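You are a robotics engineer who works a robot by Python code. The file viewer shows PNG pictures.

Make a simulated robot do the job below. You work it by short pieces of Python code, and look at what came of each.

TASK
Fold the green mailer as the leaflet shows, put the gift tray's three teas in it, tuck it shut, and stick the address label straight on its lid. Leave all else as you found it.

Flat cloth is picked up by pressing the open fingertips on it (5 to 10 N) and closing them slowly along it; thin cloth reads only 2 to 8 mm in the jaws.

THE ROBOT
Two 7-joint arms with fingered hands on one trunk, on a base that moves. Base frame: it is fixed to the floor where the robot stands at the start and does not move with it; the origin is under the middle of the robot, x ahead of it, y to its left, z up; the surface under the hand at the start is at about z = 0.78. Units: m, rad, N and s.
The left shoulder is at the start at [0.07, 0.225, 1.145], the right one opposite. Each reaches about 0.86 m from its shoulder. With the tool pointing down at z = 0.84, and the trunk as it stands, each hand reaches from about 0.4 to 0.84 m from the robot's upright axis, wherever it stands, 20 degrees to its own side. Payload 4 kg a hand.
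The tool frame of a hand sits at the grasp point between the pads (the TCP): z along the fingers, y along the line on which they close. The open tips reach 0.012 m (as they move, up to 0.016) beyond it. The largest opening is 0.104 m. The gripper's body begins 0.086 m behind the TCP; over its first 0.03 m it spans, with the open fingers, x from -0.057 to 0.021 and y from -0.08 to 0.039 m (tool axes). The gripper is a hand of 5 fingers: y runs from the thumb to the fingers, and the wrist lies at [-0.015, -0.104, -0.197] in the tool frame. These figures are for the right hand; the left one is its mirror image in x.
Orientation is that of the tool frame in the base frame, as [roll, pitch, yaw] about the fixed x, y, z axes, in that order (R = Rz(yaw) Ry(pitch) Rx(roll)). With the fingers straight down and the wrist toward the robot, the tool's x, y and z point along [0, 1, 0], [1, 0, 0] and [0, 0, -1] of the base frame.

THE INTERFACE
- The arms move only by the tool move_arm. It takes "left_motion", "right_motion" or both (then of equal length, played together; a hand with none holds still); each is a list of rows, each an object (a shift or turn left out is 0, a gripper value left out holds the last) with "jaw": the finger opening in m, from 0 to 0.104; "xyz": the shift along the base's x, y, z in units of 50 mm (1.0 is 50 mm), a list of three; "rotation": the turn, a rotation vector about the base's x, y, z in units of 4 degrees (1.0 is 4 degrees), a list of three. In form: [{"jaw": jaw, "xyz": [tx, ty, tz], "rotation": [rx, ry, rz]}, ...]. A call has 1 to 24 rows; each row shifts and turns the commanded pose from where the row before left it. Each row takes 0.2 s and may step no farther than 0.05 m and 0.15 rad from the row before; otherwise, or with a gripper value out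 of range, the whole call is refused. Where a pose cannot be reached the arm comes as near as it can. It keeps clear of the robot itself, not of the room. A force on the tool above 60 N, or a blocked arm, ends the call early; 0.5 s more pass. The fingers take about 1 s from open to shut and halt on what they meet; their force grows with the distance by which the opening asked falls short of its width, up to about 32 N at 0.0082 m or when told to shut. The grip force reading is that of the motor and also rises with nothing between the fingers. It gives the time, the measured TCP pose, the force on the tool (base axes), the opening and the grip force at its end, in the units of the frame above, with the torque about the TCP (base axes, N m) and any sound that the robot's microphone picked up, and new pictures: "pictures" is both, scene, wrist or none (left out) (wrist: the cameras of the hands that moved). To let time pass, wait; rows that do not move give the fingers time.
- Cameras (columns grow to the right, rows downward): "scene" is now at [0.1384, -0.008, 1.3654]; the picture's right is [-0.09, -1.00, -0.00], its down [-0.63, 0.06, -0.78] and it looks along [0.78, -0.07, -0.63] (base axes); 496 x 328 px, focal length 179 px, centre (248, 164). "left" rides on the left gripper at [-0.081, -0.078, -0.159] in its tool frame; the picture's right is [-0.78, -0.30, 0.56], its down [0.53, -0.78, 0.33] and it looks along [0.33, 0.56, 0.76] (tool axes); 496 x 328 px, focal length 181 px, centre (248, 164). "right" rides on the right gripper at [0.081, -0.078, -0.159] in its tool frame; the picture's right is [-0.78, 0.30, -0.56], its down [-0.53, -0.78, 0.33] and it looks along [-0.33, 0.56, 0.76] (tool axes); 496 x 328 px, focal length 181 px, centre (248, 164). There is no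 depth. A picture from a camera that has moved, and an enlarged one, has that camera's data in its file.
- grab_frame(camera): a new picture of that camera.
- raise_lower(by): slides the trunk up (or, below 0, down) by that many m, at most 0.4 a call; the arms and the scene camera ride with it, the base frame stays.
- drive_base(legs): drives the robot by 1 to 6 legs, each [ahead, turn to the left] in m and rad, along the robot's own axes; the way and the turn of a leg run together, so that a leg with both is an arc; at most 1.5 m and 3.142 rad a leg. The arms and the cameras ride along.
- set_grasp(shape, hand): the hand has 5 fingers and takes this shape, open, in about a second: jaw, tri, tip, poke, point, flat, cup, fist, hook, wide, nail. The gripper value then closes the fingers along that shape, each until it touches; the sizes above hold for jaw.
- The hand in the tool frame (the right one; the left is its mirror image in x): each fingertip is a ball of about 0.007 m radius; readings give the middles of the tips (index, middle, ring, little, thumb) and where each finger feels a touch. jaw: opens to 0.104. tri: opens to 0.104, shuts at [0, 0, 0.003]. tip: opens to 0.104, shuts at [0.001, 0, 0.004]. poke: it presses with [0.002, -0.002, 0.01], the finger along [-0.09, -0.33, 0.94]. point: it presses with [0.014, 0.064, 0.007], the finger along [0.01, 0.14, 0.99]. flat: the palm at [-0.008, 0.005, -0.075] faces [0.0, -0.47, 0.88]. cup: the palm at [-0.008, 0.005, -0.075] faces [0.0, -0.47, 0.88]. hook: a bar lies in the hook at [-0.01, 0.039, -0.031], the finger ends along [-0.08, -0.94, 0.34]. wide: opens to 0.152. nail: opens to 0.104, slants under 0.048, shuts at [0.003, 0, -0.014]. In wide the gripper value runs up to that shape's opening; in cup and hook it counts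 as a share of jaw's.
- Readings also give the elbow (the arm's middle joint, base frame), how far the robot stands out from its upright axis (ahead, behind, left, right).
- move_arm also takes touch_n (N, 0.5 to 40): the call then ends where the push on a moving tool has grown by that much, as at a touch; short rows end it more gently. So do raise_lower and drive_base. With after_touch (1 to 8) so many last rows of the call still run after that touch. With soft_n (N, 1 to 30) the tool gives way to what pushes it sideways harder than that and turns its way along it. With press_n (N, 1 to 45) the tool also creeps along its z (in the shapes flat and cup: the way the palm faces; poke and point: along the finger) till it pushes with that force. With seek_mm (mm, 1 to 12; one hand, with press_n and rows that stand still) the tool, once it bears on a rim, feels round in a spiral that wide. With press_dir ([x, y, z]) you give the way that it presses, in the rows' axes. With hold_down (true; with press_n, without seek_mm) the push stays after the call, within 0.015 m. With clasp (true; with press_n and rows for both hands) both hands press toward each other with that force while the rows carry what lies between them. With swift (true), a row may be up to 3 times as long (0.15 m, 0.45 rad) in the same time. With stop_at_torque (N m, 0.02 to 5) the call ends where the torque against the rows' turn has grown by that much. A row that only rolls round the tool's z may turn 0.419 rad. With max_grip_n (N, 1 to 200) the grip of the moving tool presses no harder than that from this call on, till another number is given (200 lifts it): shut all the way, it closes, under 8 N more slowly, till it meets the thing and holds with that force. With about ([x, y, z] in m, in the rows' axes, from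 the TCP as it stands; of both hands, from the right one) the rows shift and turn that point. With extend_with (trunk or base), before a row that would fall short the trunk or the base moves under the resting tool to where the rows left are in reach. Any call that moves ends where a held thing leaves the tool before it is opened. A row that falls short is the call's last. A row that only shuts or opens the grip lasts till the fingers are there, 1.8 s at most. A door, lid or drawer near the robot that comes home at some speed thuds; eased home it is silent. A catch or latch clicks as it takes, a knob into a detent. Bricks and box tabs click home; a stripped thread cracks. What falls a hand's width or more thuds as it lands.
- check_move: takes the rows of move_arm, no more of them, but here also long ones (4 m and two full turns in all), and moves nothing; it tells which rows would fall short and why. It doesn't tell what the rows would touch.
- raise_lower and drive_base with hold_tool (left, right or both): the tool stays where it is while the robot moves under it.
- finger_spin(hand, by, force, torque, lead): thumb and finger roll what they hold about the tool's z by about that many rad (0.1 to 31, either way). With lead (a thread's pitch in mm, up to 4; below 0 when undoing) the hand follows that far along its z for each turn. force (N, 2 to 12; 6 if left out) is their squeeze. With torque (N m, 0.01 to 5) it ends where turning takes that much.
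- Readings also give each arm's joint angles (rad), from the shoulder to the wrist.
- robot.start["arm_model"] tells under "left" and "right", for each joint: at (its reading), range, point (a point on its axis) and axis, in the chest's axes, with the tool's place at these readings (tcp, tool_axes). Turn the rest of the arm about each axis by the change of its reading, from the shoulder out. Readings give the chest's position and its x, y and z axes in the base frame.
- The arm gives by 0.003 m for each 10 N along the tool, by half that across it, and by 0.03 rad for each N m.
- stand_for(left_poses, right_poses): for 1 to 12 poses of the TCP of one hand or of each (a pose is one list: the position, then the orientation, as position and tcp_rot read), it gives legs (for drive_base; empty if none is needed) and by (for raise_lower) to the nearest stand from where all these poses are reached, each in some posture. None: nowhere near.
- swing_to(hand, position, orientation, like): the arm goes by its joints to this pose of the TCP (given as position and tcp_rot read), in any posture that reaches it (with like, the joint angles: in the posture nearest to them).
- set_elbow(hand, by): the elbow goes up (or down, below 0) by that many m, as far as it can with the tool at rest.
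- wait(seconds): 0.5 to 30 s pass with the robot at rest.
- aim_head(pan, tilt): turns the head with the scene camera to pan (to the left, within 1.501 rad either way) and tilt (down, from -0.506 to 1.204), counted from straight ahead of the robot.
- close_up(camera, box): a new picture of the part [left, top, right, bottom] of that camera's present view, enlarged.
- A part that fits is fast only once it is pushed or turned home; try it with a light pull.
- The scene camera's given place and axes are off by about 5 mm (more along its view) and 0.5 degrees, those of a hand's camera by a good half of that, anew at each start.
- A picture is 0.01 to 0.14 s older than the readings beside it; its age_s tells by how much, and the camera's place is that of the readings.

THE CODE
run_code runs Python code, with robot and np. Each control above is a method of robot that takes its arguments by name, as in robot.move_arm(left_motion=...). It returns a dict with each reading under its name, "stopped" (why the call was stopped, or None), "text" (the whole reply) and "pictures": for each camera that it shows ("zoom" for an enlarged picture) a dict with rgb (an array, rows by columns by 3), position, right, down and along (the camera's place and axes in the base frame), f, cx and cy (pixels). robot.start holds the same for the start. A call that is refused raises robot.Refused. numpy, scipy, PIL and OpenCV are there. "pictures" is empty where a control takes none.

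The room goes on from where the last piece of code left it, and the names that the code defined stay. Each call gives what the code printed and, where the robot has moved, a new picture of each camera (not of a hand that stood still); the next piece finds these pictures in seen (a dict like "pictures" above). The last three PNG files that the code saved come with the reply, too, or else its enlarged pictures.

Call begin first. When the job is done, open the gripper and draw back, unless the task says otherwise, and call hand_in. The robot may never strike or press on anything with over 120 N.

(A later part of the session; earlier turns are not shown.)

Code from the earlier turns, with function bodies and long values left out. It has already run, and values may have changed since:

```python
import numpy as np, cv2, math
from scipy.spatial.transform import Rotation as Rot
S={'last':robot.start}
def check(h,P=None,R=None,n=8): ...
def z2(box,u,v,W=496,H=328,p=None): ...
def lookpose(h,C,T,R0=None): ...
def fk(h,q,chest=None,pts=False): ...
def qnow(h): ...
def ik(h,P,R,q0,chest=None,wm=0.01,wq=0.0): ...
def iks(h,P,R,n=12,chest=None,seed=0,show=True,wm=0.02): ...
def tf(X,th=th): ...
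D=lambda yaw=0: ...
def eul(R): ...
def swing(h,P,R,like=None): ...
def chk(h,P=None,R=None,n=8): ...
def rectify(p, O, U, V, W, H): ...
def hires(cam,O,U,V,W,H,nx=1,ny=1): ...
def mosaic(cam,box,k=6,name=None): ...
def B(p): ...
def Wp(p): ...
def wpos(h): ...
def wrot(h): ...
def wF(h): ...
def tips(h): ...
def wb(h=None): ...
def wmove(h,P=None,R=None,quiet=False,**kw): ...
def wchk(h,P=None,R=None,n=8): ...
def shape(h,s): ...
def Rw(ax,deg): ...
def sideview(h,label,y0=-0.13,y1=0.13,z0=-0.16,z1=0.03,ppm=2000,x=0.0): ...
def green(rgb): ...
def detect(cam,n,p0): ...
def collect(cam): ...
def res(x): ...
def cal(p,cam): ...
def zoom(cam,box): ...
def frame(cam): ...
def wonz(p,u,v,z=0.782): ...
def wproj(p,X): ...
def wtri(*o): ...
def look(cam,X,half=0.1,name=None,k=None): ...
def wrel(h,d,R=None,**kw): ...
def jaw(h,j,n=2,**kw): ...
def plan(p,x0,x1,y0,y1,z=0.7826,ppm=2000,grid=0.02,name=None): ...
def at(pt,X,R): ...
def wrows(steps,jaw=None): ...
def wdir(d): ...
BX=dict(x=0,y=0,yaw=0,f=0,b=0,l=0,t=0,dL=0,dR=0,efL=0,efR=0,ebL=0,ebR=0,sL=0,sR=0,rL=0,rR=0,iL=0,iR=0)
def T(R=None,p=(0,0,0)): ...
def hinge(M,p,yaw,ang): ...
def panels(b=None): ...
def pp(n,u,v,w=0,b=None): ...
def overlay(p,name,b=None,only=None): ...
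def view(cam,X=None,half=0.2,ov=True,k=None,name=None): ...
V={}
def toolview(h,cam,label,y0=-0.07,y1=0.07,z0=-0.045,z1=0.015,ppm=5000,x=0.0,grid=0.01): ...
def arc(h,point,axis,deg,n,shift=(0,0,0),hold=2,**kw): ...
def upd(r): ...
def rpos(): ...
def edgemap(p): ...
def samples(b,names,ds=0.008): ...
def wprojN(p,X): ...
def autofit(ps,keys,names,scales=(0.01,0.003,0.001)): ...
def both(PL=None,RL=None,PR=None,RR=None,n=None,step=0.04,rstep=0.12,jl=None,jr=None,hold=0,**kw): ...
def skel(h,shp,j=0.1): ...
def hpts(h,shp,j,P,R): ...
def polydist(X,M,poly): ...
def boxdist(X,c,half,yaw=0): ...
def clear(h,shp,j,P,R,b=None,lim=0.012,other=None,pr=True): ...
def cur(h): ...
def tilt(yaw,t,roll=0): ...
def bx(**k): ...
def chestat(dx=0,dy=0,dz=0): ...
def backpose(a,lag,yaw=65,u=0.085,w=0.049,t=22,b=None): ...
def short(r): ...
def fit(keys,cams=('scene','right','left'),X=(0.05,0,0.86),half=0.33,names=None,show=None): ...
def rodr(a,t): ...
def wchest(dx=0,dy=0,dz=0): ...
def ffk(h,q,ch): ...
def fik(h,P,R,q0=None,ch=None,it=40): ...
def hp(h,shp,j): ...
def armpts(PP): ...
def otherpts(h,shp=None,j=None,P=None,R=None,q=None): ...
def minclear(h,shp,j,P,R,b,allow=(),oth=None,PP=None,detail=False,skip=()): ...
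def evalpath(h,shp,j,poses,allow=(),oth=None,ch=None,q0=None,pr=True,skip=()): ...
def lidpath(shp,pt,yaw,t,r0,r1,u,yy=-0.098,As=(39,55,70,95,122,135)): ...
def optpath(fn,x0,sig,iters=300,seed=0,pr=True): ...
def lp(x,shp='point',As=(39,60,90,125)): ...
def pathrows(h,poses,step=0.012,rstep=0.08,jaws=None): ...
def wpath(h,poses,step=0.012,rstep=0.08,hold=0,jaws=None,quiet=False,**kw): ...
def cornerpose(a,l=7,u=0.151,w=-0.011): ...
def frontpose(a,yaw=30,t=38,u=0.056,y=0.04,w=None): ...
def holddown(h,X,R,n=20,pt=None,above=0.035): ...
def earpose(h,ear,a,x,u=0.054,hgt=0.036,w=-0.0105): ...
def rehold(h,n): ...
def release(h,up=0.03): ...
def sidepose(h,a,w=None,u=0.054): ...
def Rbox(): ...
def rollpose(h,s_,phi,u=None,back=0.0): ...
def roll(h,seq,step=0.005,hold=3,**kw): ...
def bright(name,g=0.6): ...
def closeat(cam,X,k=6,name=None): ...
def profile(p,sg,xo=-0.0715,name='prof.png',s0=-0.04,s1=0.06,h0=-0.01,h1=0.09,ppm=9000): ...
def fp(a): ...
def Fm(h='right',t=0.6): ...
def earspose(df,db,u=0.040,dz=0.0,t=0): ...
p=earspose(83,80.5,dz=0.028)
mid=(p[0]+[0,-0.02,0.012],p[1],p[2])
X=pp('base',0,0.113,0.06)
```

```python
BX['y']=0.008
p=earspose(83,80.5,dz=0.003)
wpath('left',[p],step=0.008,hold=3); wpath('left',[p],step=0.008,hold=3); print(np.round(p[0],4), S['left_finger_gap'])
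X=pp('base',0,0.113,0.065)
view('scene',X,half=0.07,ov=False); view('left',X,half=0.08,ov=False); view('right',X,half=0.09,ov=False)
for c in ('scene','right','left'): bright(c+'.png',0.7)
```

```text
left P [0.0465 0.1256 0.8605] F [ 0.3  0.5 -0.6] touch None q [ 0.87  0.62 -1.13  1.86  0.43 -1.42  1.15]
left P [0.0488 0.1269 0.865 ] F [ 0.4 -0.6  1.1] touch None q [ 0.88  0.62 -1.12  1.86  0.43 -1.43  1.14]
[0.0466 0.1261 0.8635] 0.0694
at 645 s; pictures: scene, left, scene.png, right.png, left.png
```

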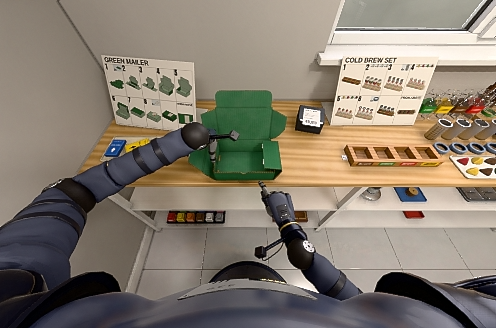

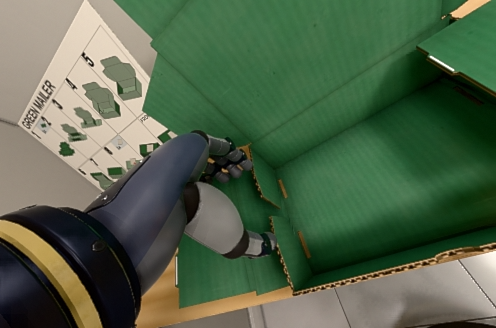

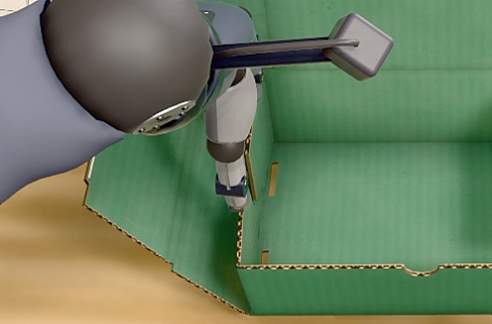

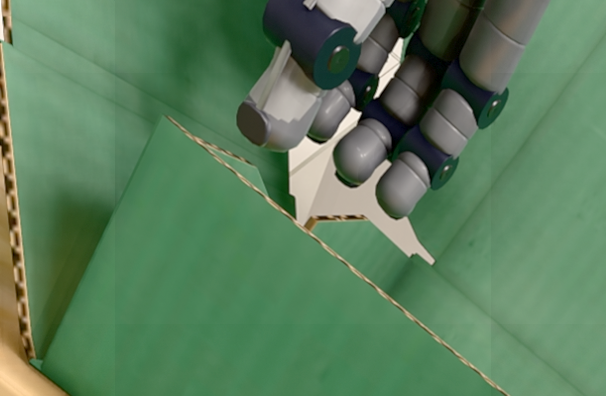

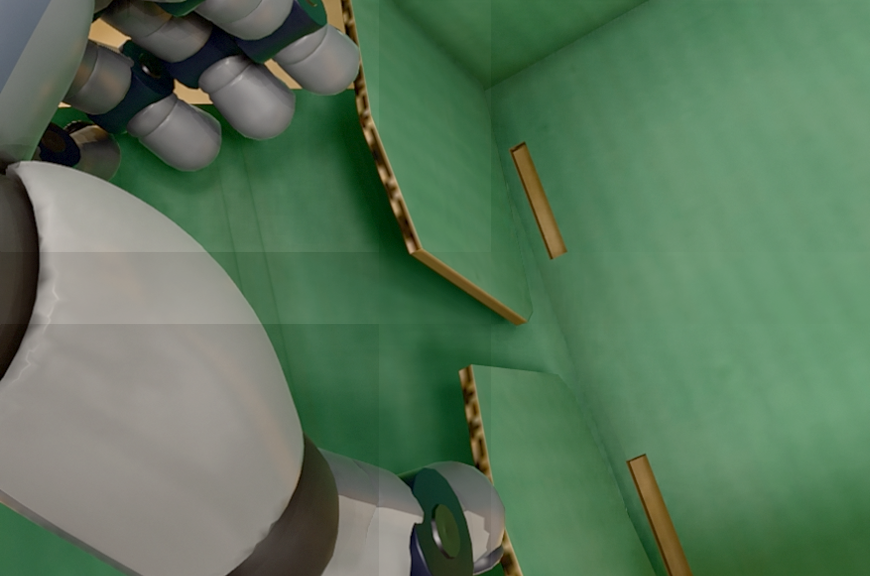

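```python
pl=V['left']; 
print('tips',np.round(tips('left')[[0,4]],4))
for X in tips('left')[[0,4]]: print('proj',np.round(wproj(pl,X)))
print('eb',np.round(wonz(pl,349,10,0.8485),4),np.round(wonz(pl,366,120,0.851),4))
print('ef',np.round(wonz(pl,513,570,0.8488),4),np.round(wonz(pl,480,450,0.8492),4),np.round(wonz(pl,465,371,0.840),4))
print('model',[np.round(pp('ebL',u,-(0.0655-u/15),0),4) for u in (0.02,0.045)],[np.round(pp('efL',u,(0.0655-u/15),0),4) for u in (0.02,0.045)])
print('slots',np.round(wonz(pl,539,200,0.782),4),np.round(wonz(pl,636,458,0.782),4), pp('base',0.0393,0.1095),pp('base',-0.024,0.1095))
```

```text
tips [[0.0921 0.1244 0.8622]
 [0.0054 0.1235 0.8606]]
proj [326.  63.]
proj [459. 518.]
eb [0.1113 0.1225 0.8485] [0.083  0.1246 0.851 ]
ef [-0.0023  0.1226  0.8488] [0.0163 0.122  0.8492] [0.0324 0.1246 0.84  ]
model [array([0.1099, 0.1223, 0.8486]), array([0.085 , 0.1235, 0.8511])] [array([-0.0177,  0.1218,  0.8482]), array([0.0073, 0.1232, 0.8498])]
slots [0.0822 0.1182 0.782 ] [0.0193 0.1182 0.782 ] [0.0842 0.1176 0.782 ] [0.0209 0.1174 0.782 ]
at 645 s; pictures: none, as the robot has not moved
```

```python
def rr(h,d,j=None,n=1,hold=2,rot_=None,pr=True,**kw):
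    st=list(np.array(d,float)/n)+([] if rot_ is None else list(np.array(rot_,float)/n))
    rows=wrows([st]*n+[[0,0,0]]*hold,jaw=j)
    r=upd(robot.move_arm(**{h+'_motion':rows},**kw))
    if pr: print(h,np.round(wpos(h),4),'F',np.round(wF(h),1),'gap',S[h+'_finger_gap'],'g',S[h+'_grasp_force'],'touch',S.get(h+'_touch'),r['stopped'] or '',short(r) or '')
    return r
rr('left',[-0.002,-0.0007,-0.003])
rr('left',[0,0,-0.0015])
rr('left',[0,0,-0.0015])
X=pp('base',0,0.113,0.065)
view('scene',X,half=0.07,ov=False); view('left',X,half=0.08,ov=False); view('right',X,half=0.09,ov=False)
for c in ('scene','right','left'): bright(c+'.png',0.7)
```

```text
left [0.0474 0.1269 0.8624] F [-0.5  0.2  0.4] gap 0.0694 g 0.0 touch None  
left [0.0469 0.1259 0.86  ] F [-0.9  0.4  0.2] gap 0.0694 g 0.0 touch None  
left [0.0471 0.1252 0.8612] F [ 1.8 -0.3  4.3] gap 0.0739 g 0.1 touch [None, None, None, None, [-0.0029, -0.0482, 0.0107]]
at 647 s; pictures: scene, left, scene.png, right.png, left.png
```

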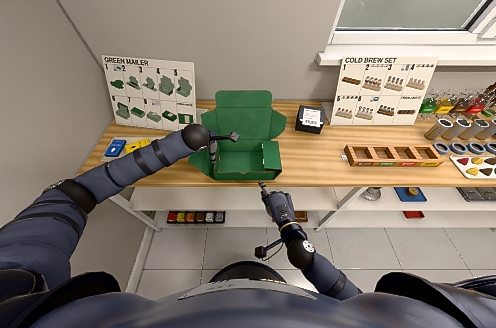

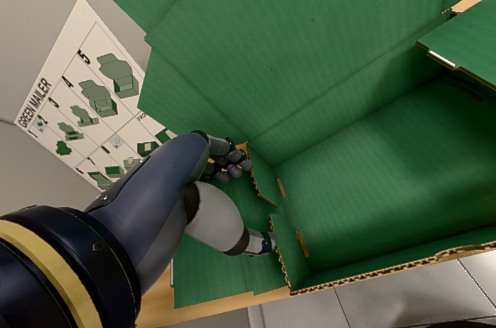

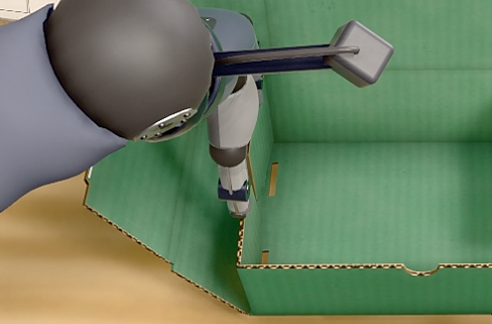

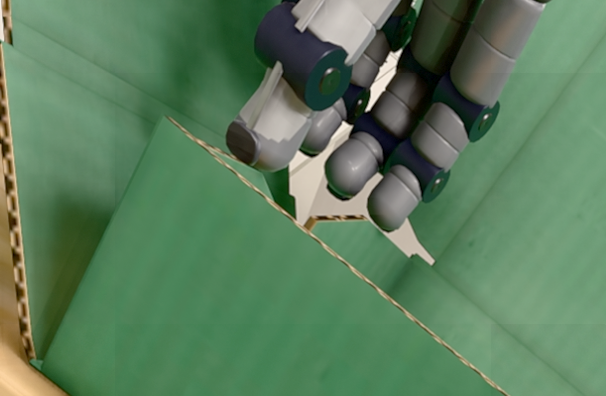

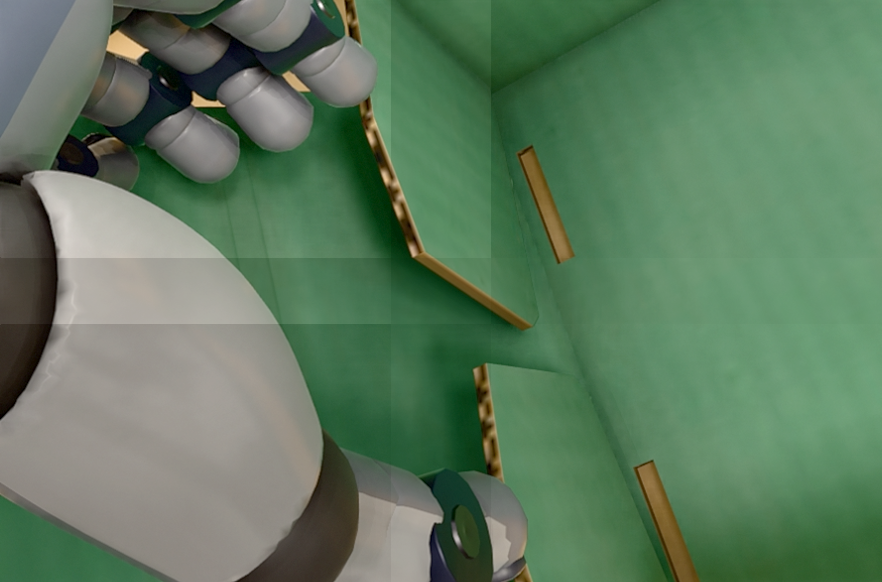

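```python
rr('left',[0,0,-0.001],rot_=[0,1.6,0])
rr('left',[0,0,-0.001],j=0.067,hold=3)
X=pp('base',0,0.113,0.065)
view('scene',X,half=0.07,ov=False); view('left',X,half=0.08,ov=False); view('right',X,half=0.09,ov=False)
for c in ('scene','right','left'): bright(c+'.png',0.7)
```

```text
left [0.0462 0.1249 0.8602] F [-1.2 -0.1  2.3] gap 0.071 g 0.1 touch [[-0.008, 0.0453, 0.011], None, None, None, None]  
left [0.0477 0.1262 0.8593] F [ 2.8 -0.6  4.4] gap 0.0676 g 0.1 touch [[-0.0089, 0.0469, 0.0108], None, None, None, [-0.0022, -0.0435, 0.0107]]
at 649 s; pictures: scene, left, scene.png, right.png, left.png
```

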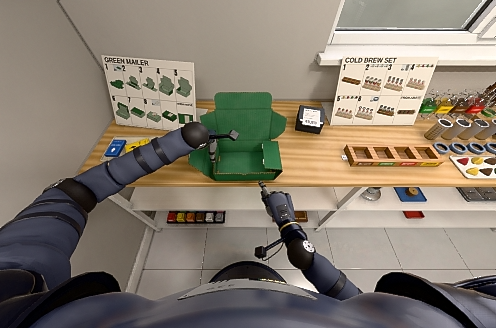

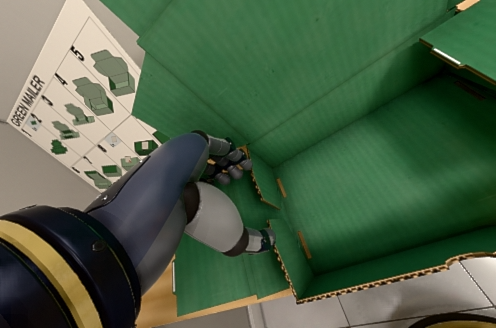

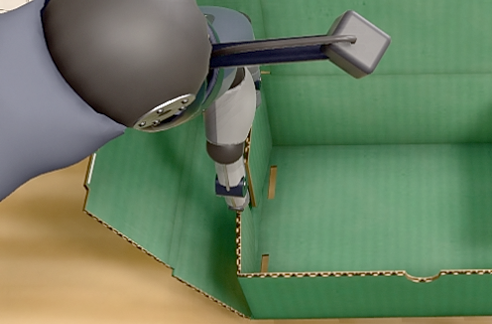

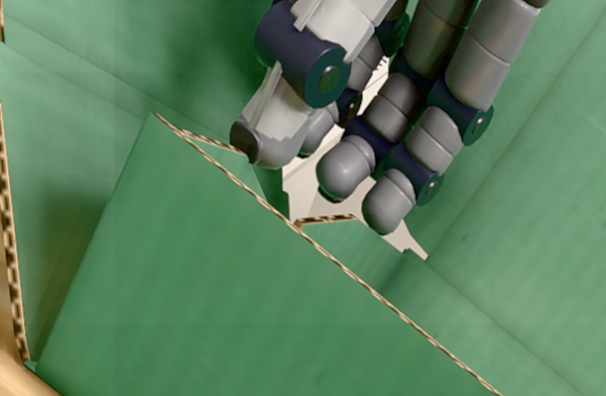

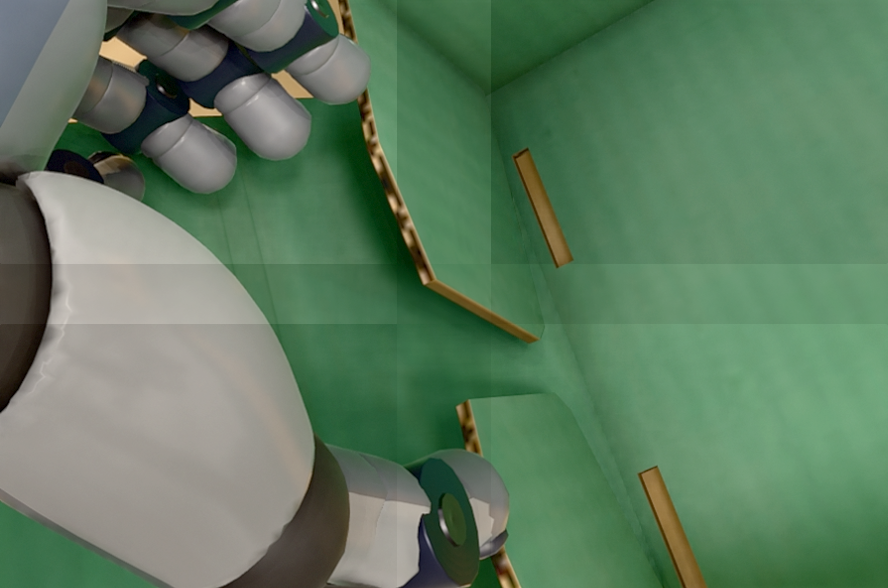

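```python
rr('left',[0,0,0.009],n=2)
fit(['x','y','yaw','f','b','l','sL'],show=['scene']); 
X=pp('base',0,0.113,0.065)
view('left',X,half=0.09,ov=True); view('right',X,half=0.1,ov=True)
```

```text
left [0.0472 0.1276 0.8659] F [-0.3  0.1  0.1] gap 0.0683 g 0.1 touch None  
{'x': 0.0426, 'y': 0.0059, 'yaw': 1.4261, 'f': 82.1514, 'b': 81.4013, 'l': 2.6584, 'sL': 55.6148} inliers 0.37
at 650 s; pictures: scene, left, scene.png, left.png, right.png
```

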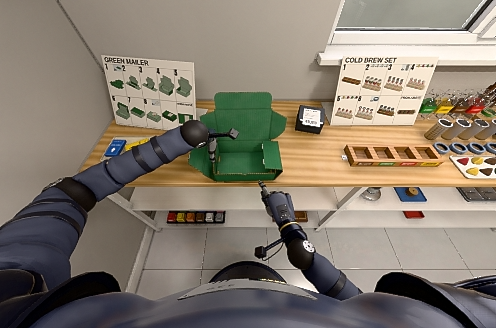

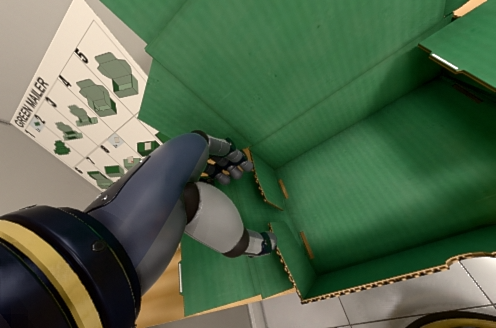

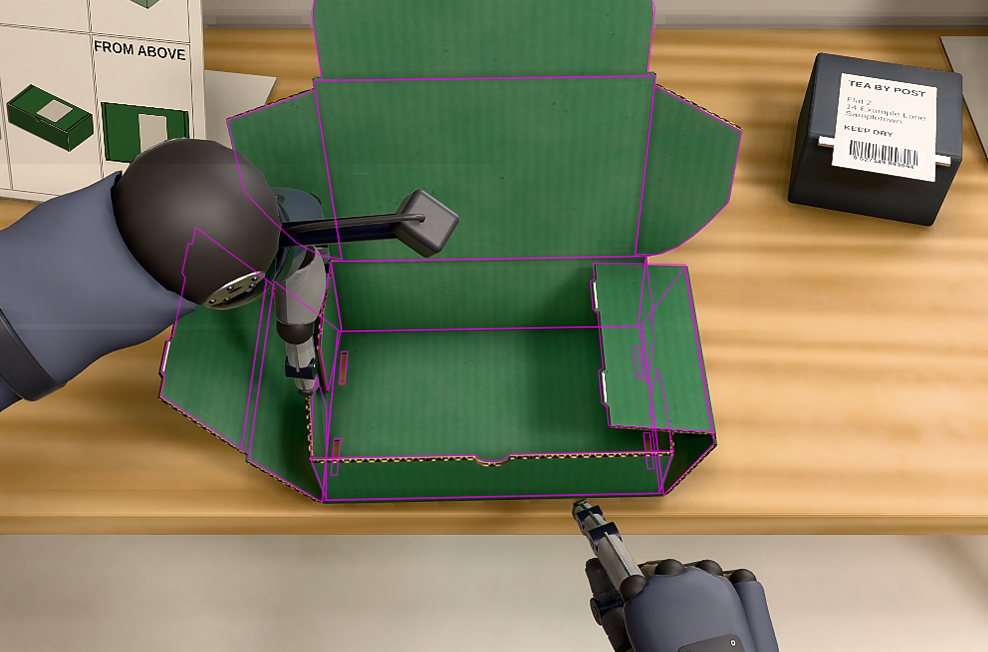

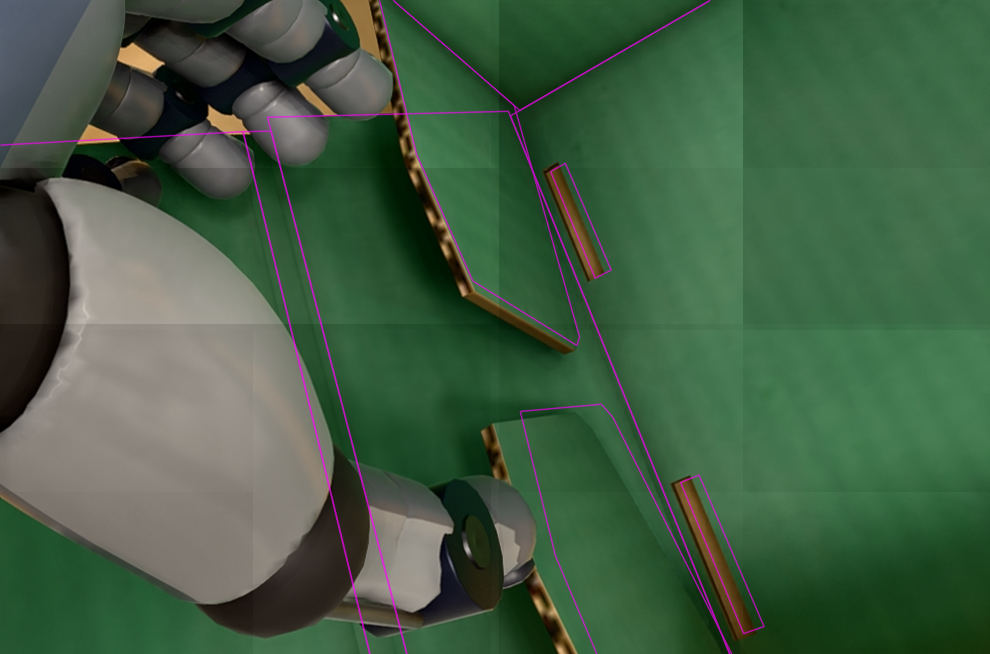

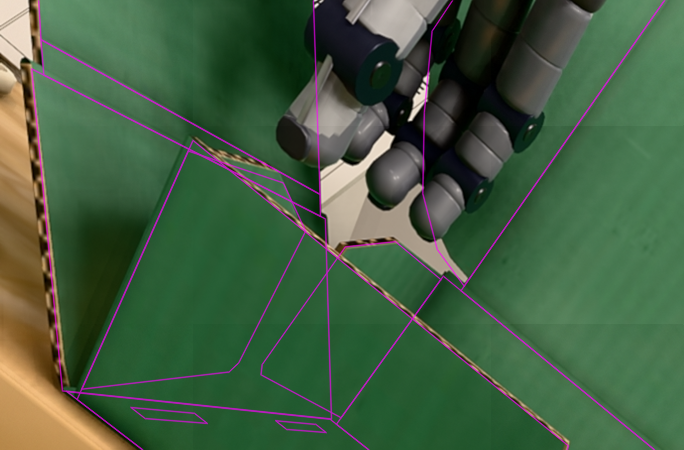

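```python
rr('left',[-0.03,-0.01,0.045],n=3)
shape('left','wide'); print(S['left_finger_gap']); print(np.round(np.array(S['left_fingertips']),4))
WT={}
for j in (0.152,0.135,0.12,0.105):
    jaw('left',j,3); WT[j]=np.array(S['left_fingertips']); print(j,S['left_finger_gap'],np.round(WT[j],4).tolist())
jaw('left',0.125,3)
view('right',wpos('left'),half=0.14,ov=False); view('left',wpos('left'),half=0.14,ov=False)
```

```text
left [0.018  0.1172 0.9096] F [-0.8 -1.  -1. ] gap 0.0679 g 0.0 touch None  
0.1508
[[-0.0063  0.0809 -0.0141]
 [ 0.0109  0.0807 -0.0109]
 [ 0.0268  0.079  -0.0129]
 [ 0.0441  0.0741 -0.0325]
 [ 0.0003 -0.0833 -0.0147]]
0.152 0.1517 [[-0.006, 0.0814, -0.0145], [0.0108, 0.0826, -0.0126], [0.0262, 0.0832, -0.0172], [0.0449, 0.0767, -0.0375], [-0.0001, -0.0844, -0.0154]]
0.135 0.1349 [[-0.0059, 0.0745, -0.0075], [0.0107, 0.0743, -0.0059], [0.0268, 0.0749, -0.0098], [0.0441, 0.0715, -0.031], [-0.0005, -0.0754, -0.0069]]
0.12 0.1204 [[-0.0061, 0.0671, -0.0015], [0.0117, 0.0673, -0.0003], [0.0264, 0.0672, -0.004], [0.0424, 0.0633, -0.0233], [-0.0001, -0.0667, -0.0031]]
0.105 0.0977 [[-0.0066, 0.0591, 0.003], [0.0106, 0.0584, 0.0038], [0.0275, 0.0602, -0.0002], [0.0426, 0.054, -0.0179], [-0.0004, -0.0591, 0.0007]]
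at 664 s; pictures: scene, left, right.png, left.png
```

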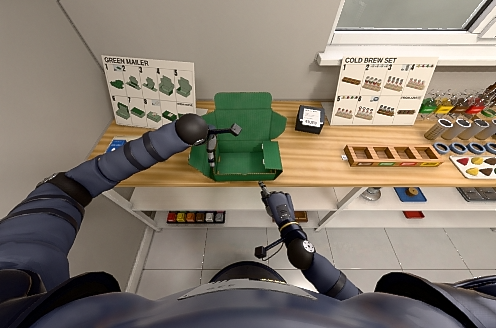

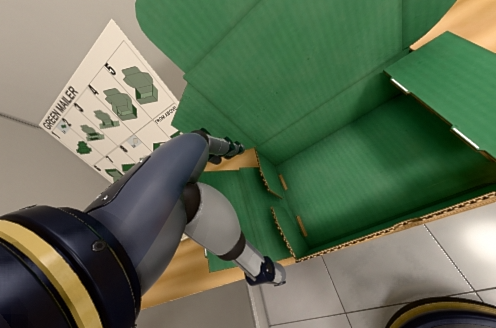

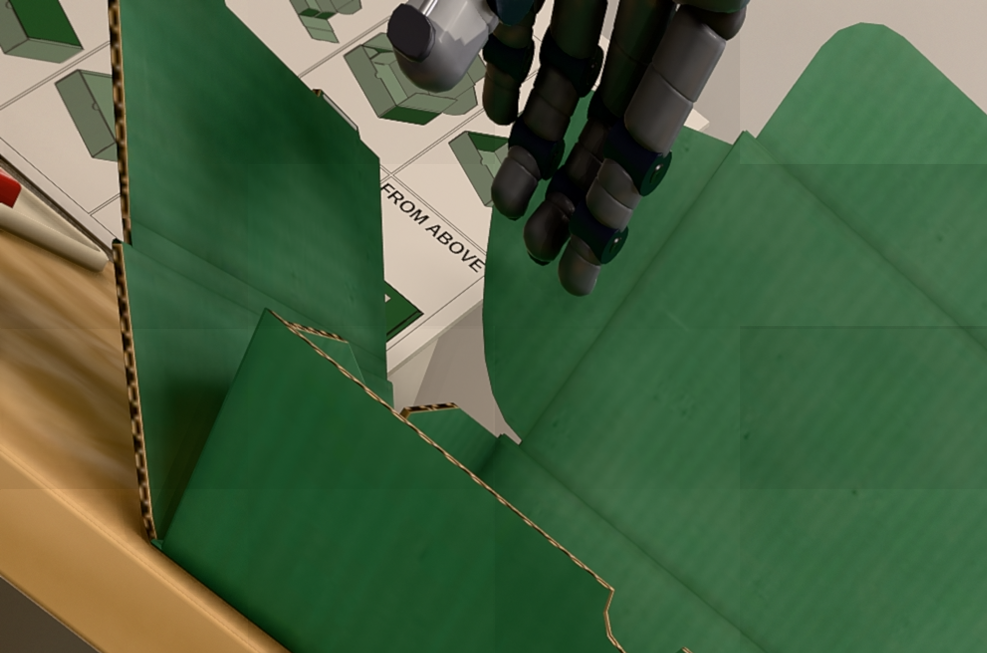

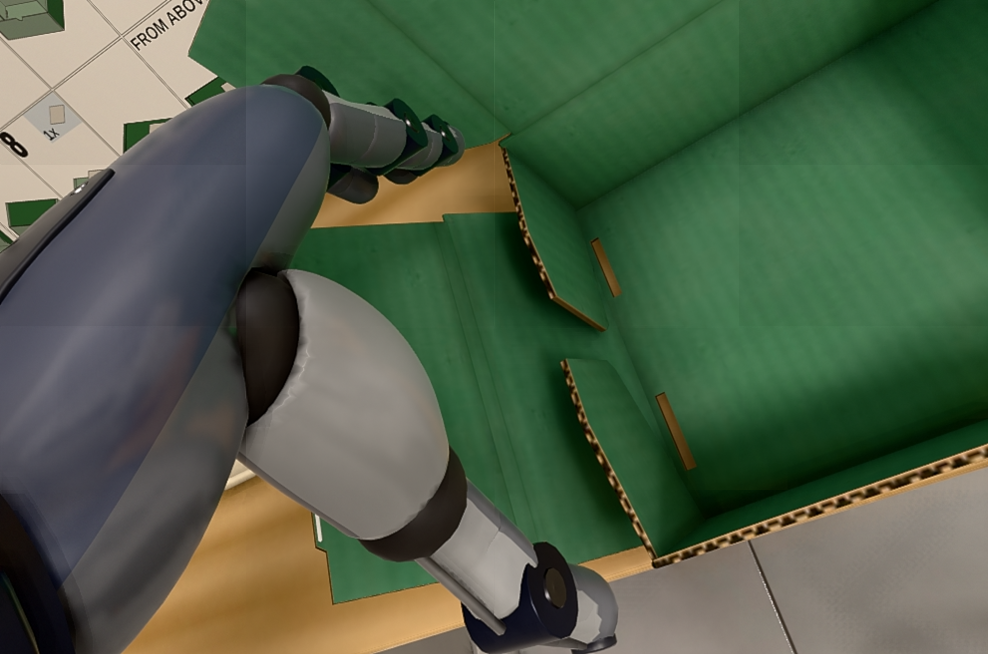

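```python
BX.update(f=81,b=82,efL=83,ebL=87,y=0.0066)
def widepose(j,dz=0.0,u=0.039):
    fi=np.array([-0.006,np.interp(j,[0.104,0.12,0.135],[0.059,0.067,0.0745]),np.interp(j,[0.104,0.12,0.135],[0.003,-0.0015,-0.0075])])
    th=np.array([0,-fi[1],fi[2]-0.001])
    Ft=pp('ebL',u,-(0.0655-u/15),0)+[0,0,0.007+dz]
    Th=pp('base',-0.092,0.098,0.059+dz)
    R=Rot.align_vectors([Ft-Th,[0,0,-1]],[fi-th,[0,0,1]],weights=[1000,1])[0]
    P=at(fi,Ft,R); print('thumb',np.round(P+R.apply(th),4),np.round(Th,4),'index',np.round(Ft,4))
    return P,R,BX
p=widepose(0.125,0.004)
evalpath('left','jaw',0.125,[p],allow=[('index','ebL'),('thumb','f')])
wpath('left',[(p[0]+[-0.002,0,0.02],p[1]),p],step=0.01,hold=2); print(np.round(p[0],4))
X=pp('base',-0.02,0.113,0.065)
view('scene',X,half=0.09,ov=False); view('left',X,half=0.11,ov=False); view('right',X,half=0.11,ov=False)
for c in ('scene','right','left'): bright(c+'.png',0.7)
```

```text
thumb [-0.0528  0.1021  0.8457] [-0.0518  0.1023  0.845 ] index [0.0839 0.1227 0.8607]
[0.015 0.115 0.849] q [ 0.79  0.6  -1.19  1.97  0.2  -1.54  1.35] e 0.0003 ['thumb-f -1', 'index-ebL -0', 'little-iL 7', 'ring-rL 9']
left P [0.0138 0.1152 0.8482] F [-0.7  0.2  0.2] touch None q [ 0.79  0.6  -1.19  1.97  0.2  -1.54  1.35]
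[0.0154 0.1154 0.8492]
at 666 s; pictures: scene, left, scene.png, right.png, left.png
```

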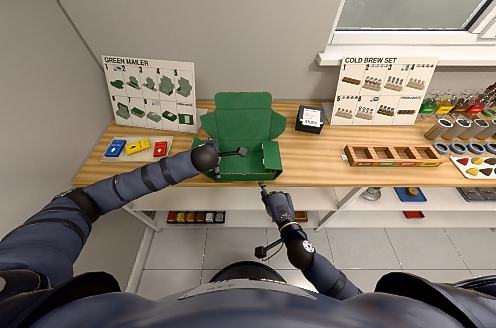

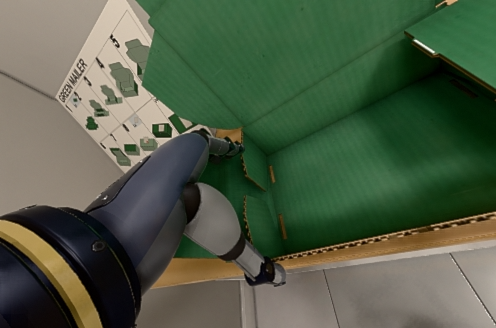

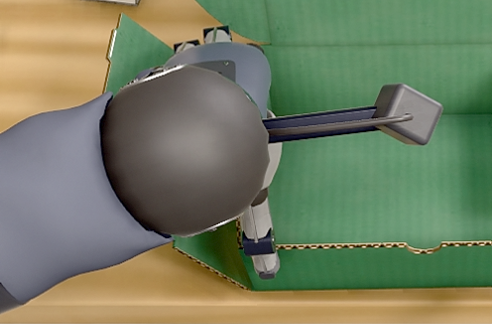

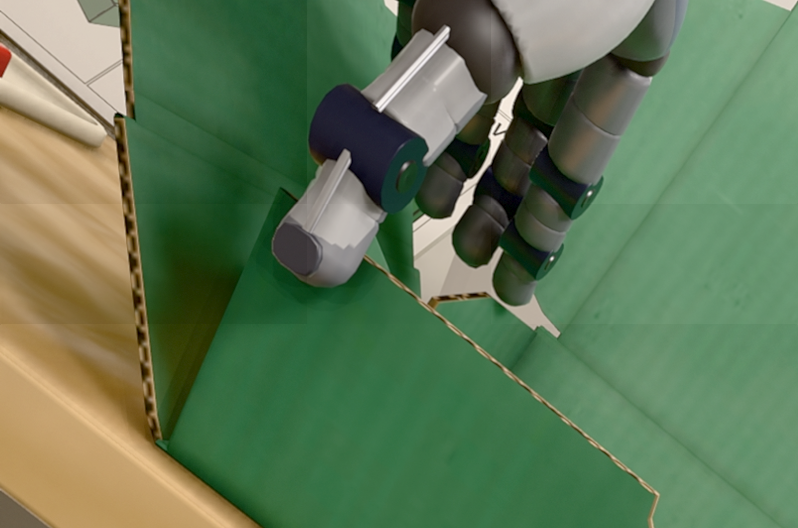

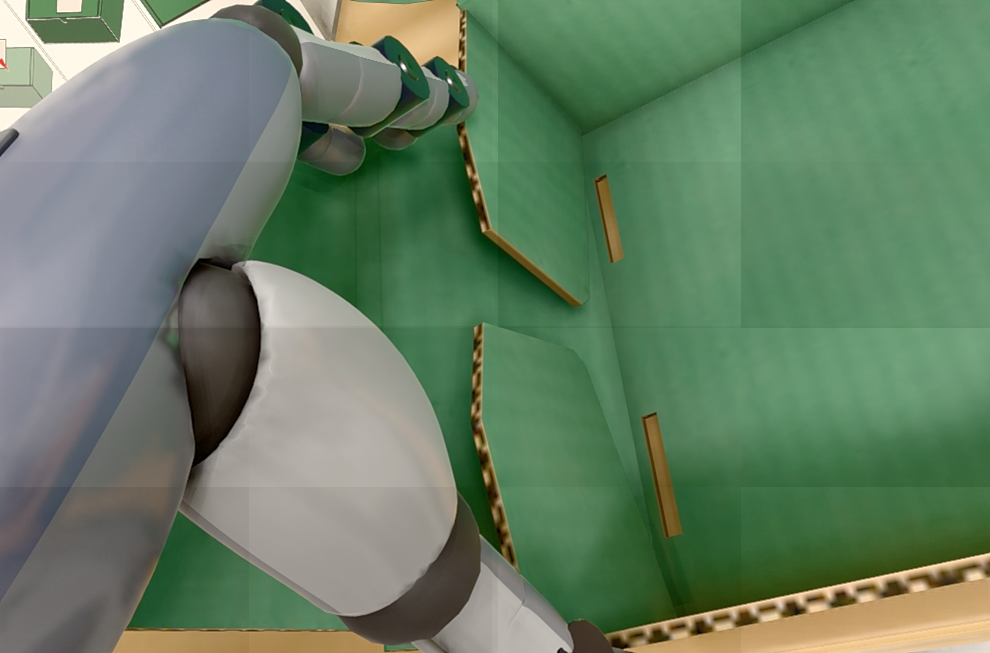

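```python
for k in range(4):
    rr('left',[0,0,-0.0012],hold=3)
    t=S.get('left_touch')
    if t and t[0] is not None: break
rr('left',[0,0,-0.0005],j=0.119,hold=3)
X=pp('base',-0.02,0.113,0.065)
view('left',X,half=0.11,ov=False); view('right',X,half=0.11,ov=False)
for c in ('right','left'): bright(c+'.png',0.7)
```

```text
left [0.0151 0.1141 0.8482] F [-0.8  0.6 -0.3] gap 0.1203 g 0.0 touch None  
left [0.0148 0.1149 0.8482] F [-1.2 -1.2  0.1] gap 0.1266 g 0.1 touch None  
left [0.0149 0.1149 0.8483] F [-0.1 -0.6 -0.3] gap 0.1259 g 0.1 touch None  
left [0.0154 0.1145 0.8461] F [0.4 0.1 0.1] gap 0.1259 g 0.1 touch None  
left [0.0156 0.114  0.8459] F [ 0.9 -0.3  0.3] gap 0.1206 g 0.1 touch None
at 672 s; pictures: scene, left, right.png, left.png
```

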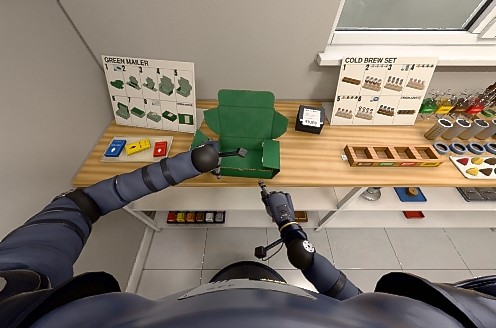

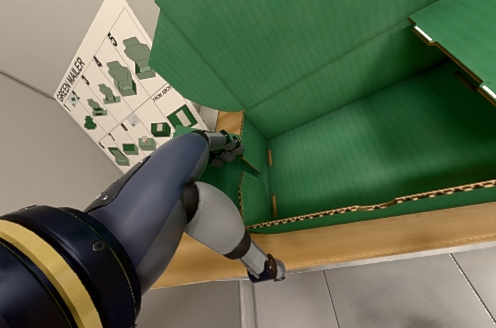

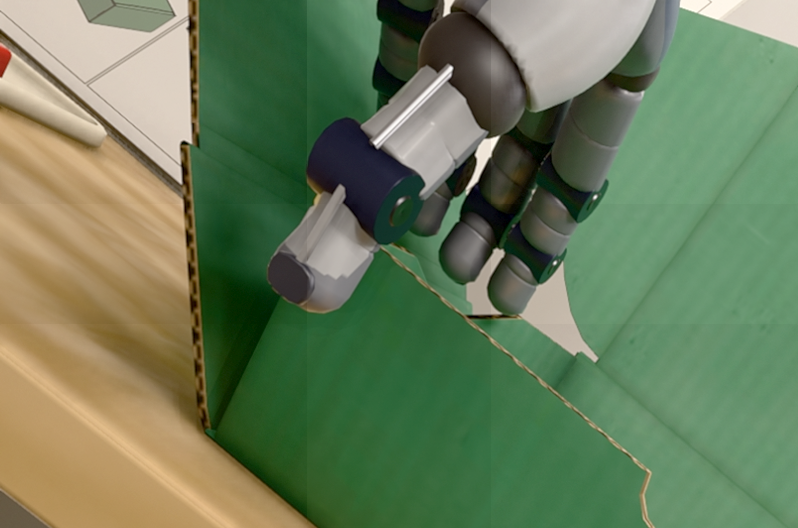

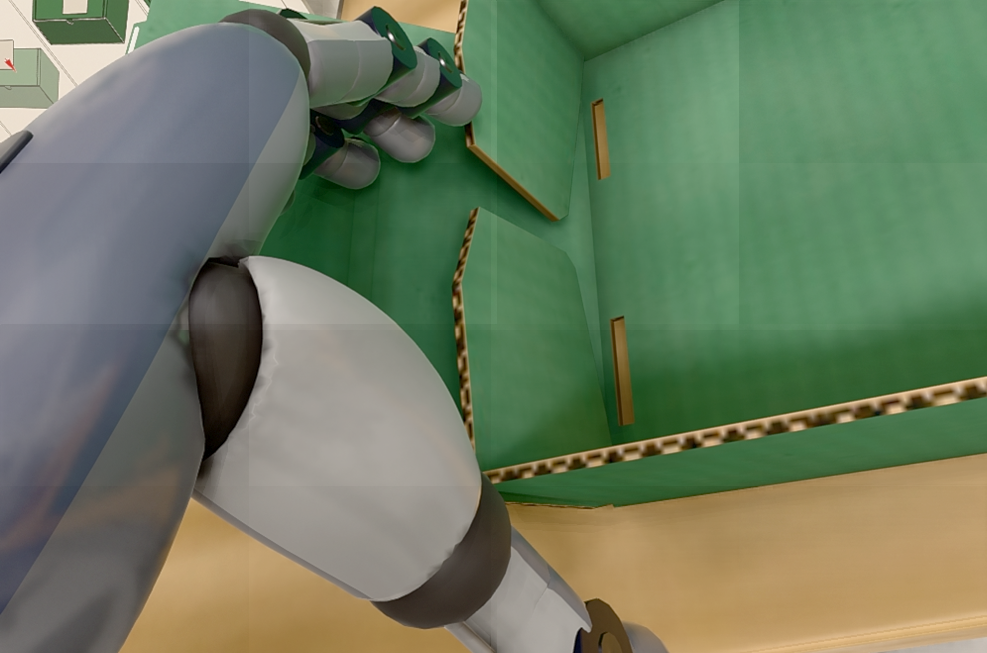

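```python
print(S['text'])
rr('left',[0,0,0.02],n=2)
BX.update(x=0.053,yaw=-4)
fit(['x','y','yaw'],show=[]);fit(['x','y','yaw','f','b','l','sL'],show=['scene']); 
X=pp('base',0,0.113,0.065)
view('left',X,half=0.13,ov=True); view('right',X,half=0.13,ov=True)
```

```text
time_s: 672.2
left_position: [0.5651, 0.0396, 0.8459]
left_tcp_rot: [3.025, 0.005, 1.437]
left_contact_force: [0.7, -0.6, 0.3]
left_mean force: [0.21, -0.08, -0.11]
left_moment: [-0.01, -0.04, 0.01]
left_finger_gap: 0.1206
left_grasp_force: 0.1
left_shape: wide
left_fingertips: [[-0.0063, 0.0663, -0.0022], [0.0109, 0.0654, 0.0001], [0.0264, 0.0664, -0.0029], [0.0421, 0.0598, -0.0212], [-0.0004, -0.0664, -0.0036]]
left_joint angles: [0.782, 0.597, -1.19, 1.963, 0.195, -1.532, 1.354]
left_elbow: [0.4101, 0.3825, 1.0027]
right_position: [0.3741, -0.0977, 0.8038]
right_tcp_rot: [2.474, -0.001, 1.514]
right_contact_force: [-0.4, 0.5, -0.5]
right_mean force: [0.12, -0.04, 0.08]
right_moment: [0.03, 0.0, -0.01]
right_finger_gap: 0.0
right_grasp_force: 0.0
right_shape: point
right_fingertips: [[0.0143, 0.0619, -0.0002], [-0.0098, -0.0068, -0.0574], [-0.0255, -0.0103, -0.0623], [-0.0369, -0.01, -0.0663], [0.0173, 0.0308, -0.0277]]
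right_joint angles: [-0.375, 0.426, -0.651, 2.143, -0.953, -0.562, 1.098]
right_elbow: [-0.111, -0.2321, 0.9111]
left joints allow a turn about the tool's z of: [4.189, -0.698]
trunk travel left (down, up): [-0.692, 0.248]
robot x, y, heading: [0.0239, 0.0961, -0.316]
stands out: [0.607, 0.27, 0.468, 0.426]
chest position: [0.0235, 0.093, 1.1978]
chest axes: [[0.9493, -0.3145, -0.0001], [0.3145, 0.9493, -0.0001], [0.0001, 0.0, 1.0]]
head pan, tilt: [0.0, 0.948]
left [0.015  0.1145 0.8662] F [ 0.5 -0.5 -0.4] gap 0.1206 g 0.1 touch None  
{'x': 0.0604, 'y': 0.0065, 'yaw': -3.9547} inliers 0.26
{'x': 0.0595, 'y': 0.0062, 'yaw': -4.3175, 'f': 82.5371, 'b': 82.9233, 'l': 2.6297, 'sL': 55.2741} inliers 0.36
at 673 s; pictures: scene, left, scene.png, left.png, right.png
```

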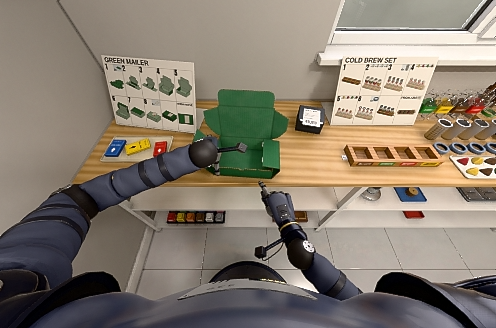

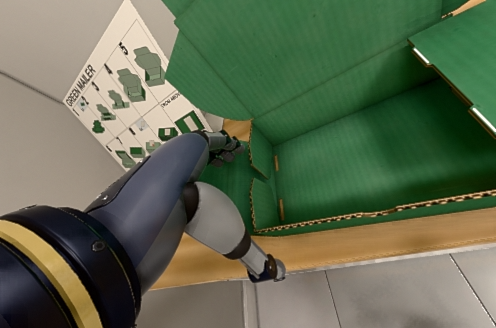

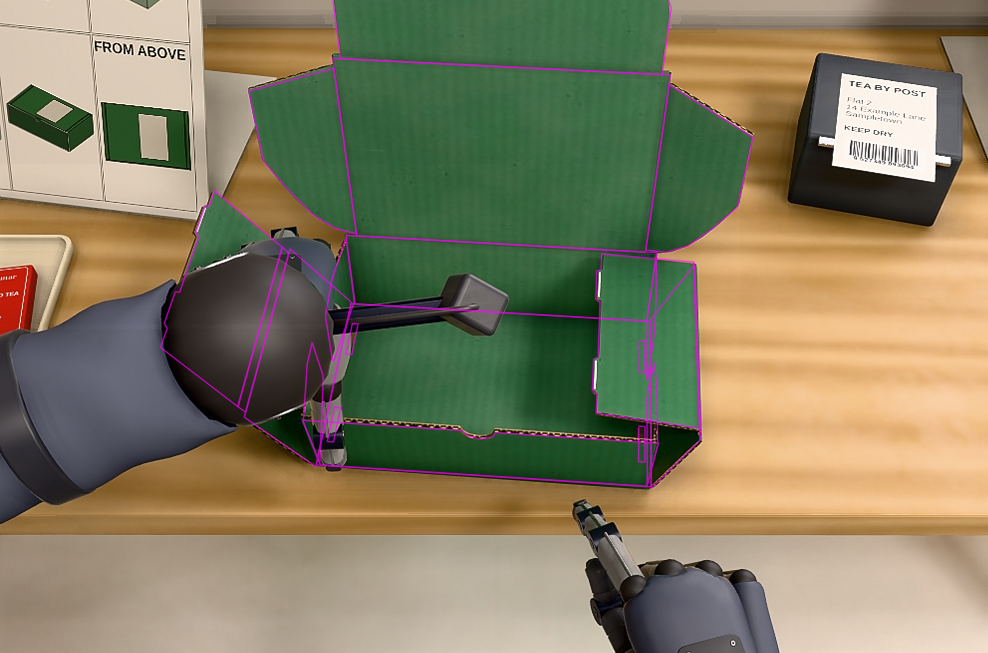

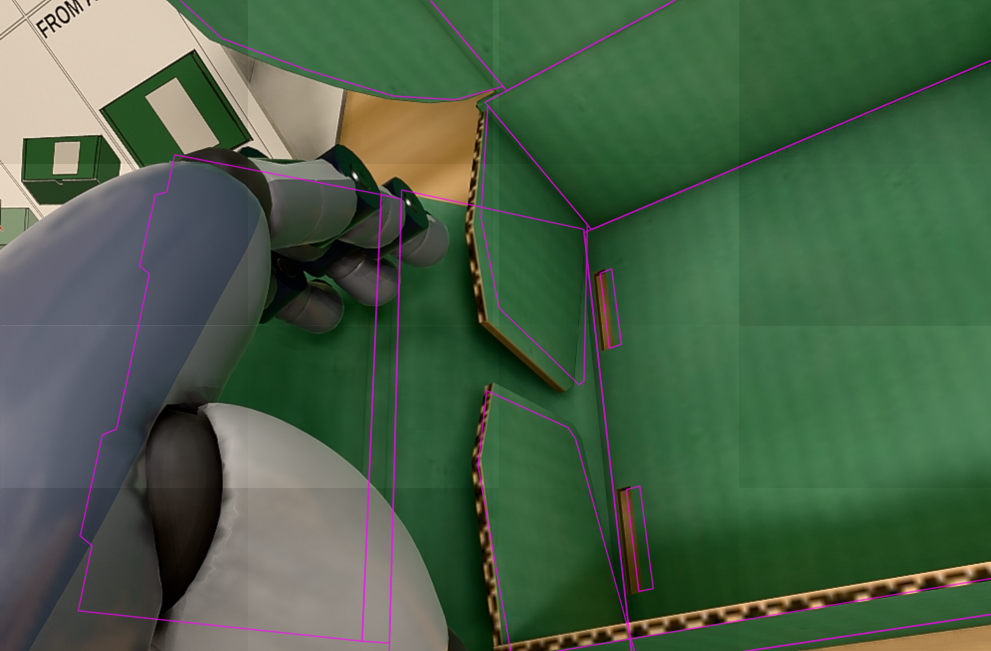

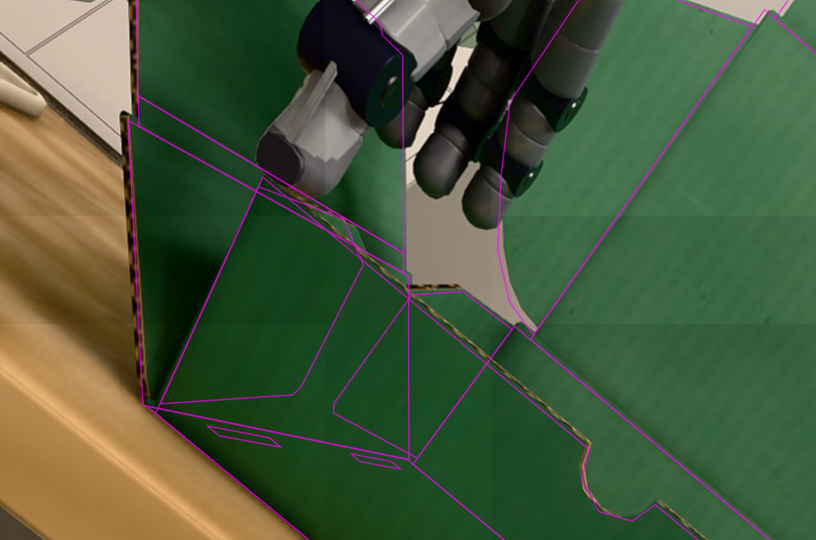

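```python
rr('left',[0,0,0.012],n=1)
def tp(tag): T_=np.array(S['left_fingertips']); print(tag,S['time_s'],S['left_finger_gap'],T_[0],T_[4])
tp('start')
for k in range(3): upd(robot.move_arm(left_motion=[{}])); tp('nojaw')
upd(robot.move_arm(left_motion=[{'jaw':0.125}])); tp('0.125')
for k in range(3): upd(robot.move_arm(left_motion=[{'xyz':[0,0,0.01]}])); tp('nojaw')
for j in (0.121,0.117,0.113,0.109,0.105,0.101): upd(robot.move_arm(left_motion=[{'jaw':j}])); tp(j)
upd(robot.move_arm(left_motion=[{'jaw':0.128}])); tp('0.128')
```

```text
left [0.014  0.1133 0.8779] F [ 0.5 -0.3 -0.3] gap 0.1206 g 0.0 touch None  
start 674.0 0.1206 [-0.0063  0.0663 -0.0022] [-0.0004 -0.0664 -0.0036]
nojaw 674.3 0.1206 [-0.0063  0.0663 -0.0022] [-0.0004 -0.0664 -0.0036]
nojaw 674.6 0.1206 [-0.0063  0.0663 -0.0022] [-0.0004 -0.0664 -0.0036]
nojaw 675.1 0.1206 [-0.0063  0.0663 -0.0022] [-0.0004 -0.0664 -0.0036]
0.125 675.7 0.1266 [-0.0059  0.0697 -0.004 ] [-0.0008 -0.0699 -0.0051]
nojaw 676.2 0.1266 [-0.0059  0.0697 -0.004 ] [-0.0003 -0.0696 -0.005 ]
nojaw 677.0 0.1266 [-0.0059  0.0697 -0.004 ] [-0.0003 -0.0696 -0.005 ]
nojaw 677.5 0.1266 [-0.0059  0.0697 -0.004 ] [-0.0003 -0.0696 -0.005 ]
0.121 678.6 0.1203 [-0.0061  0.0669 -0.0024] [-0.001  -0.0635 -0.0005]
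0.117 679.3 0.1178 [-0.0068  0.0619 -0.0004] [ 0.0005 -0.0598  0.    ]
0.113 680.0 0.1123 [-0.0058  0.0615  0.0005] [ 0.0003 -0.0574  0.0001]
0.109 680.7 0.1062 [-0.0067  0.0566  0.003 ] [-0.0003 -0.0543  0.0013]
0.105 685.9 0.0979 [-0.0068  0.0589  0.0027] [-0.0003 -0.0595  0.0011]
0.101 686.4 0.1034 [-0.0069  0.0574  0.0032] [ 0.0001 -0.0598  0.0027]
0.128 687.4 0.1278 [-0.006   0.0711 -0.0047] [ 0.0001 -0.0723 -0.0054]
at 687 s; pictures: scene, left
```

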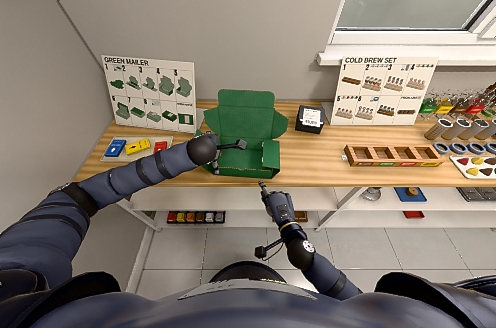

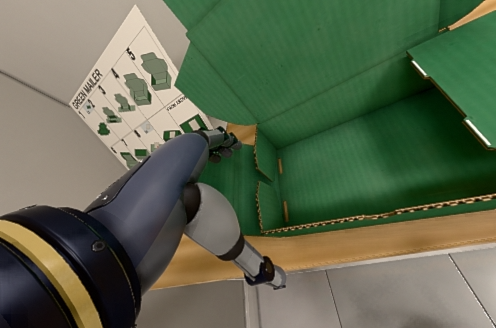

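```python
rr('left',[0,0,0.015],n=1)
shape('left','jaw'); jaw('left',0.045,3); jaw('left',0.053,4); print(S['left_finger_gap'],np.round(np.array(S['left_fingertips']),4))
BX.update(ebL=85,efL=83,y=0.007,f=82.5,b=83)
FI=np.array(S['left_fingertips'])[0]; TH=np.array(S['left_fingertips'])[4]
def etop(e,u,b=None): return pp(e,u,{'ebL':-1,'efL':1}[e]*(0.0655-u/15),0,b)
def ipose(b,dz=0,pitch=6,u=0.038):
    bb=bx(b=b,f=91); Ft=etop('ebL',u,bb)+[0,0,0.007+dz]
    d=etop('ebL',u,bx(b=91))-etop('efL',0.04,bb); d[2]=0; d/=np.linalg.norm(d)
    d=d*np.cos(np.radians(pitch))+np.array([0,0,-np.sin(np.radians(pitch))])
    R=Rot.align_vectors([d,[0,0,-1]],[(FI-TH)/np.linalg.norm(FI-TH),[0,0,1]],weights=[1000,1])[0]
    return at(FI,Ft,R),R,bx(b=b)
p=ipose(83,0.004)
evalpath('left','jaw',0.053,[p,ipose(91),ipose(91,pitch=0)],allow=[('index','ebL')])
wpath('left',[(p[0]+[0,0,0.02],p[1])],step=0.012,hold=3); wpath('left',[p],step=0.008,hold=2); print(np.round(p[0],4))
X=pp('base',0.0,0.113,0.065)
view('scene',X,half=0.07,ov=False); view('left',X,half=0.08,ov=False); view('right',X,half=0.09,ov=False)
for c in ('scene','right','left'): bright(c+'.png',0.7)
```

```text
left [0.0145 0.1153 0.895 ] F [0.6 0.4 0.4] gap 0.1277 g 0.1 touch None  
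0.0509 [[-0.006   0.0334  0.0039]
 [ 0.0109  0.033   0.0045]
 [ 0.0284  0.0334 -0.0009]
 [ 0.0428  0.0365 -0.0124]
 [ 0.     -0.0332  0.0026]]
[0.079 0.126 0.867] q [ 0.91  0.54 -1.04  1.66  0.58 -1.41  0.9 ] e 0.0000 ['little-iL 8', 'middle-ebL 12', 'thumb-efL 14', 'ring-rL 15']
[0.07  0.127 0.858] q [ 0.89  0.55 -1.05  1.69  0.57 -1.4   0.92] e 0.0003 ['thumb-efL 2', 'little-iL 3', 'ring-rL 8', 'middle-dL 10']
[0.07  0.127 0.855] q [ 0.84  0.58 -1.05  1.76  0.45 -1.34  0.98] e 0.0000 ['thumb-efL -4', 'little-iL 3', 'ring-rL 7', 'middle-ebL 10']
left P [0.0809 0.1225 0.8866] F [ 0.6 -0.2 -0.8] touch None q [ 0.99  0.56 -1.09  1.68  0.63 -1.43  0.94]
left P [0.0787 0.1272 0.8657] F [ 0.1 -0.4  0.1] touch None q [ 0.95  0.56 -1.1   1.67  0.61 -1.38  0.94]
[0.0793 0.1259 0.8669]
at 695 s; pictures: scene, left, scene.png, right.png, left.png
```

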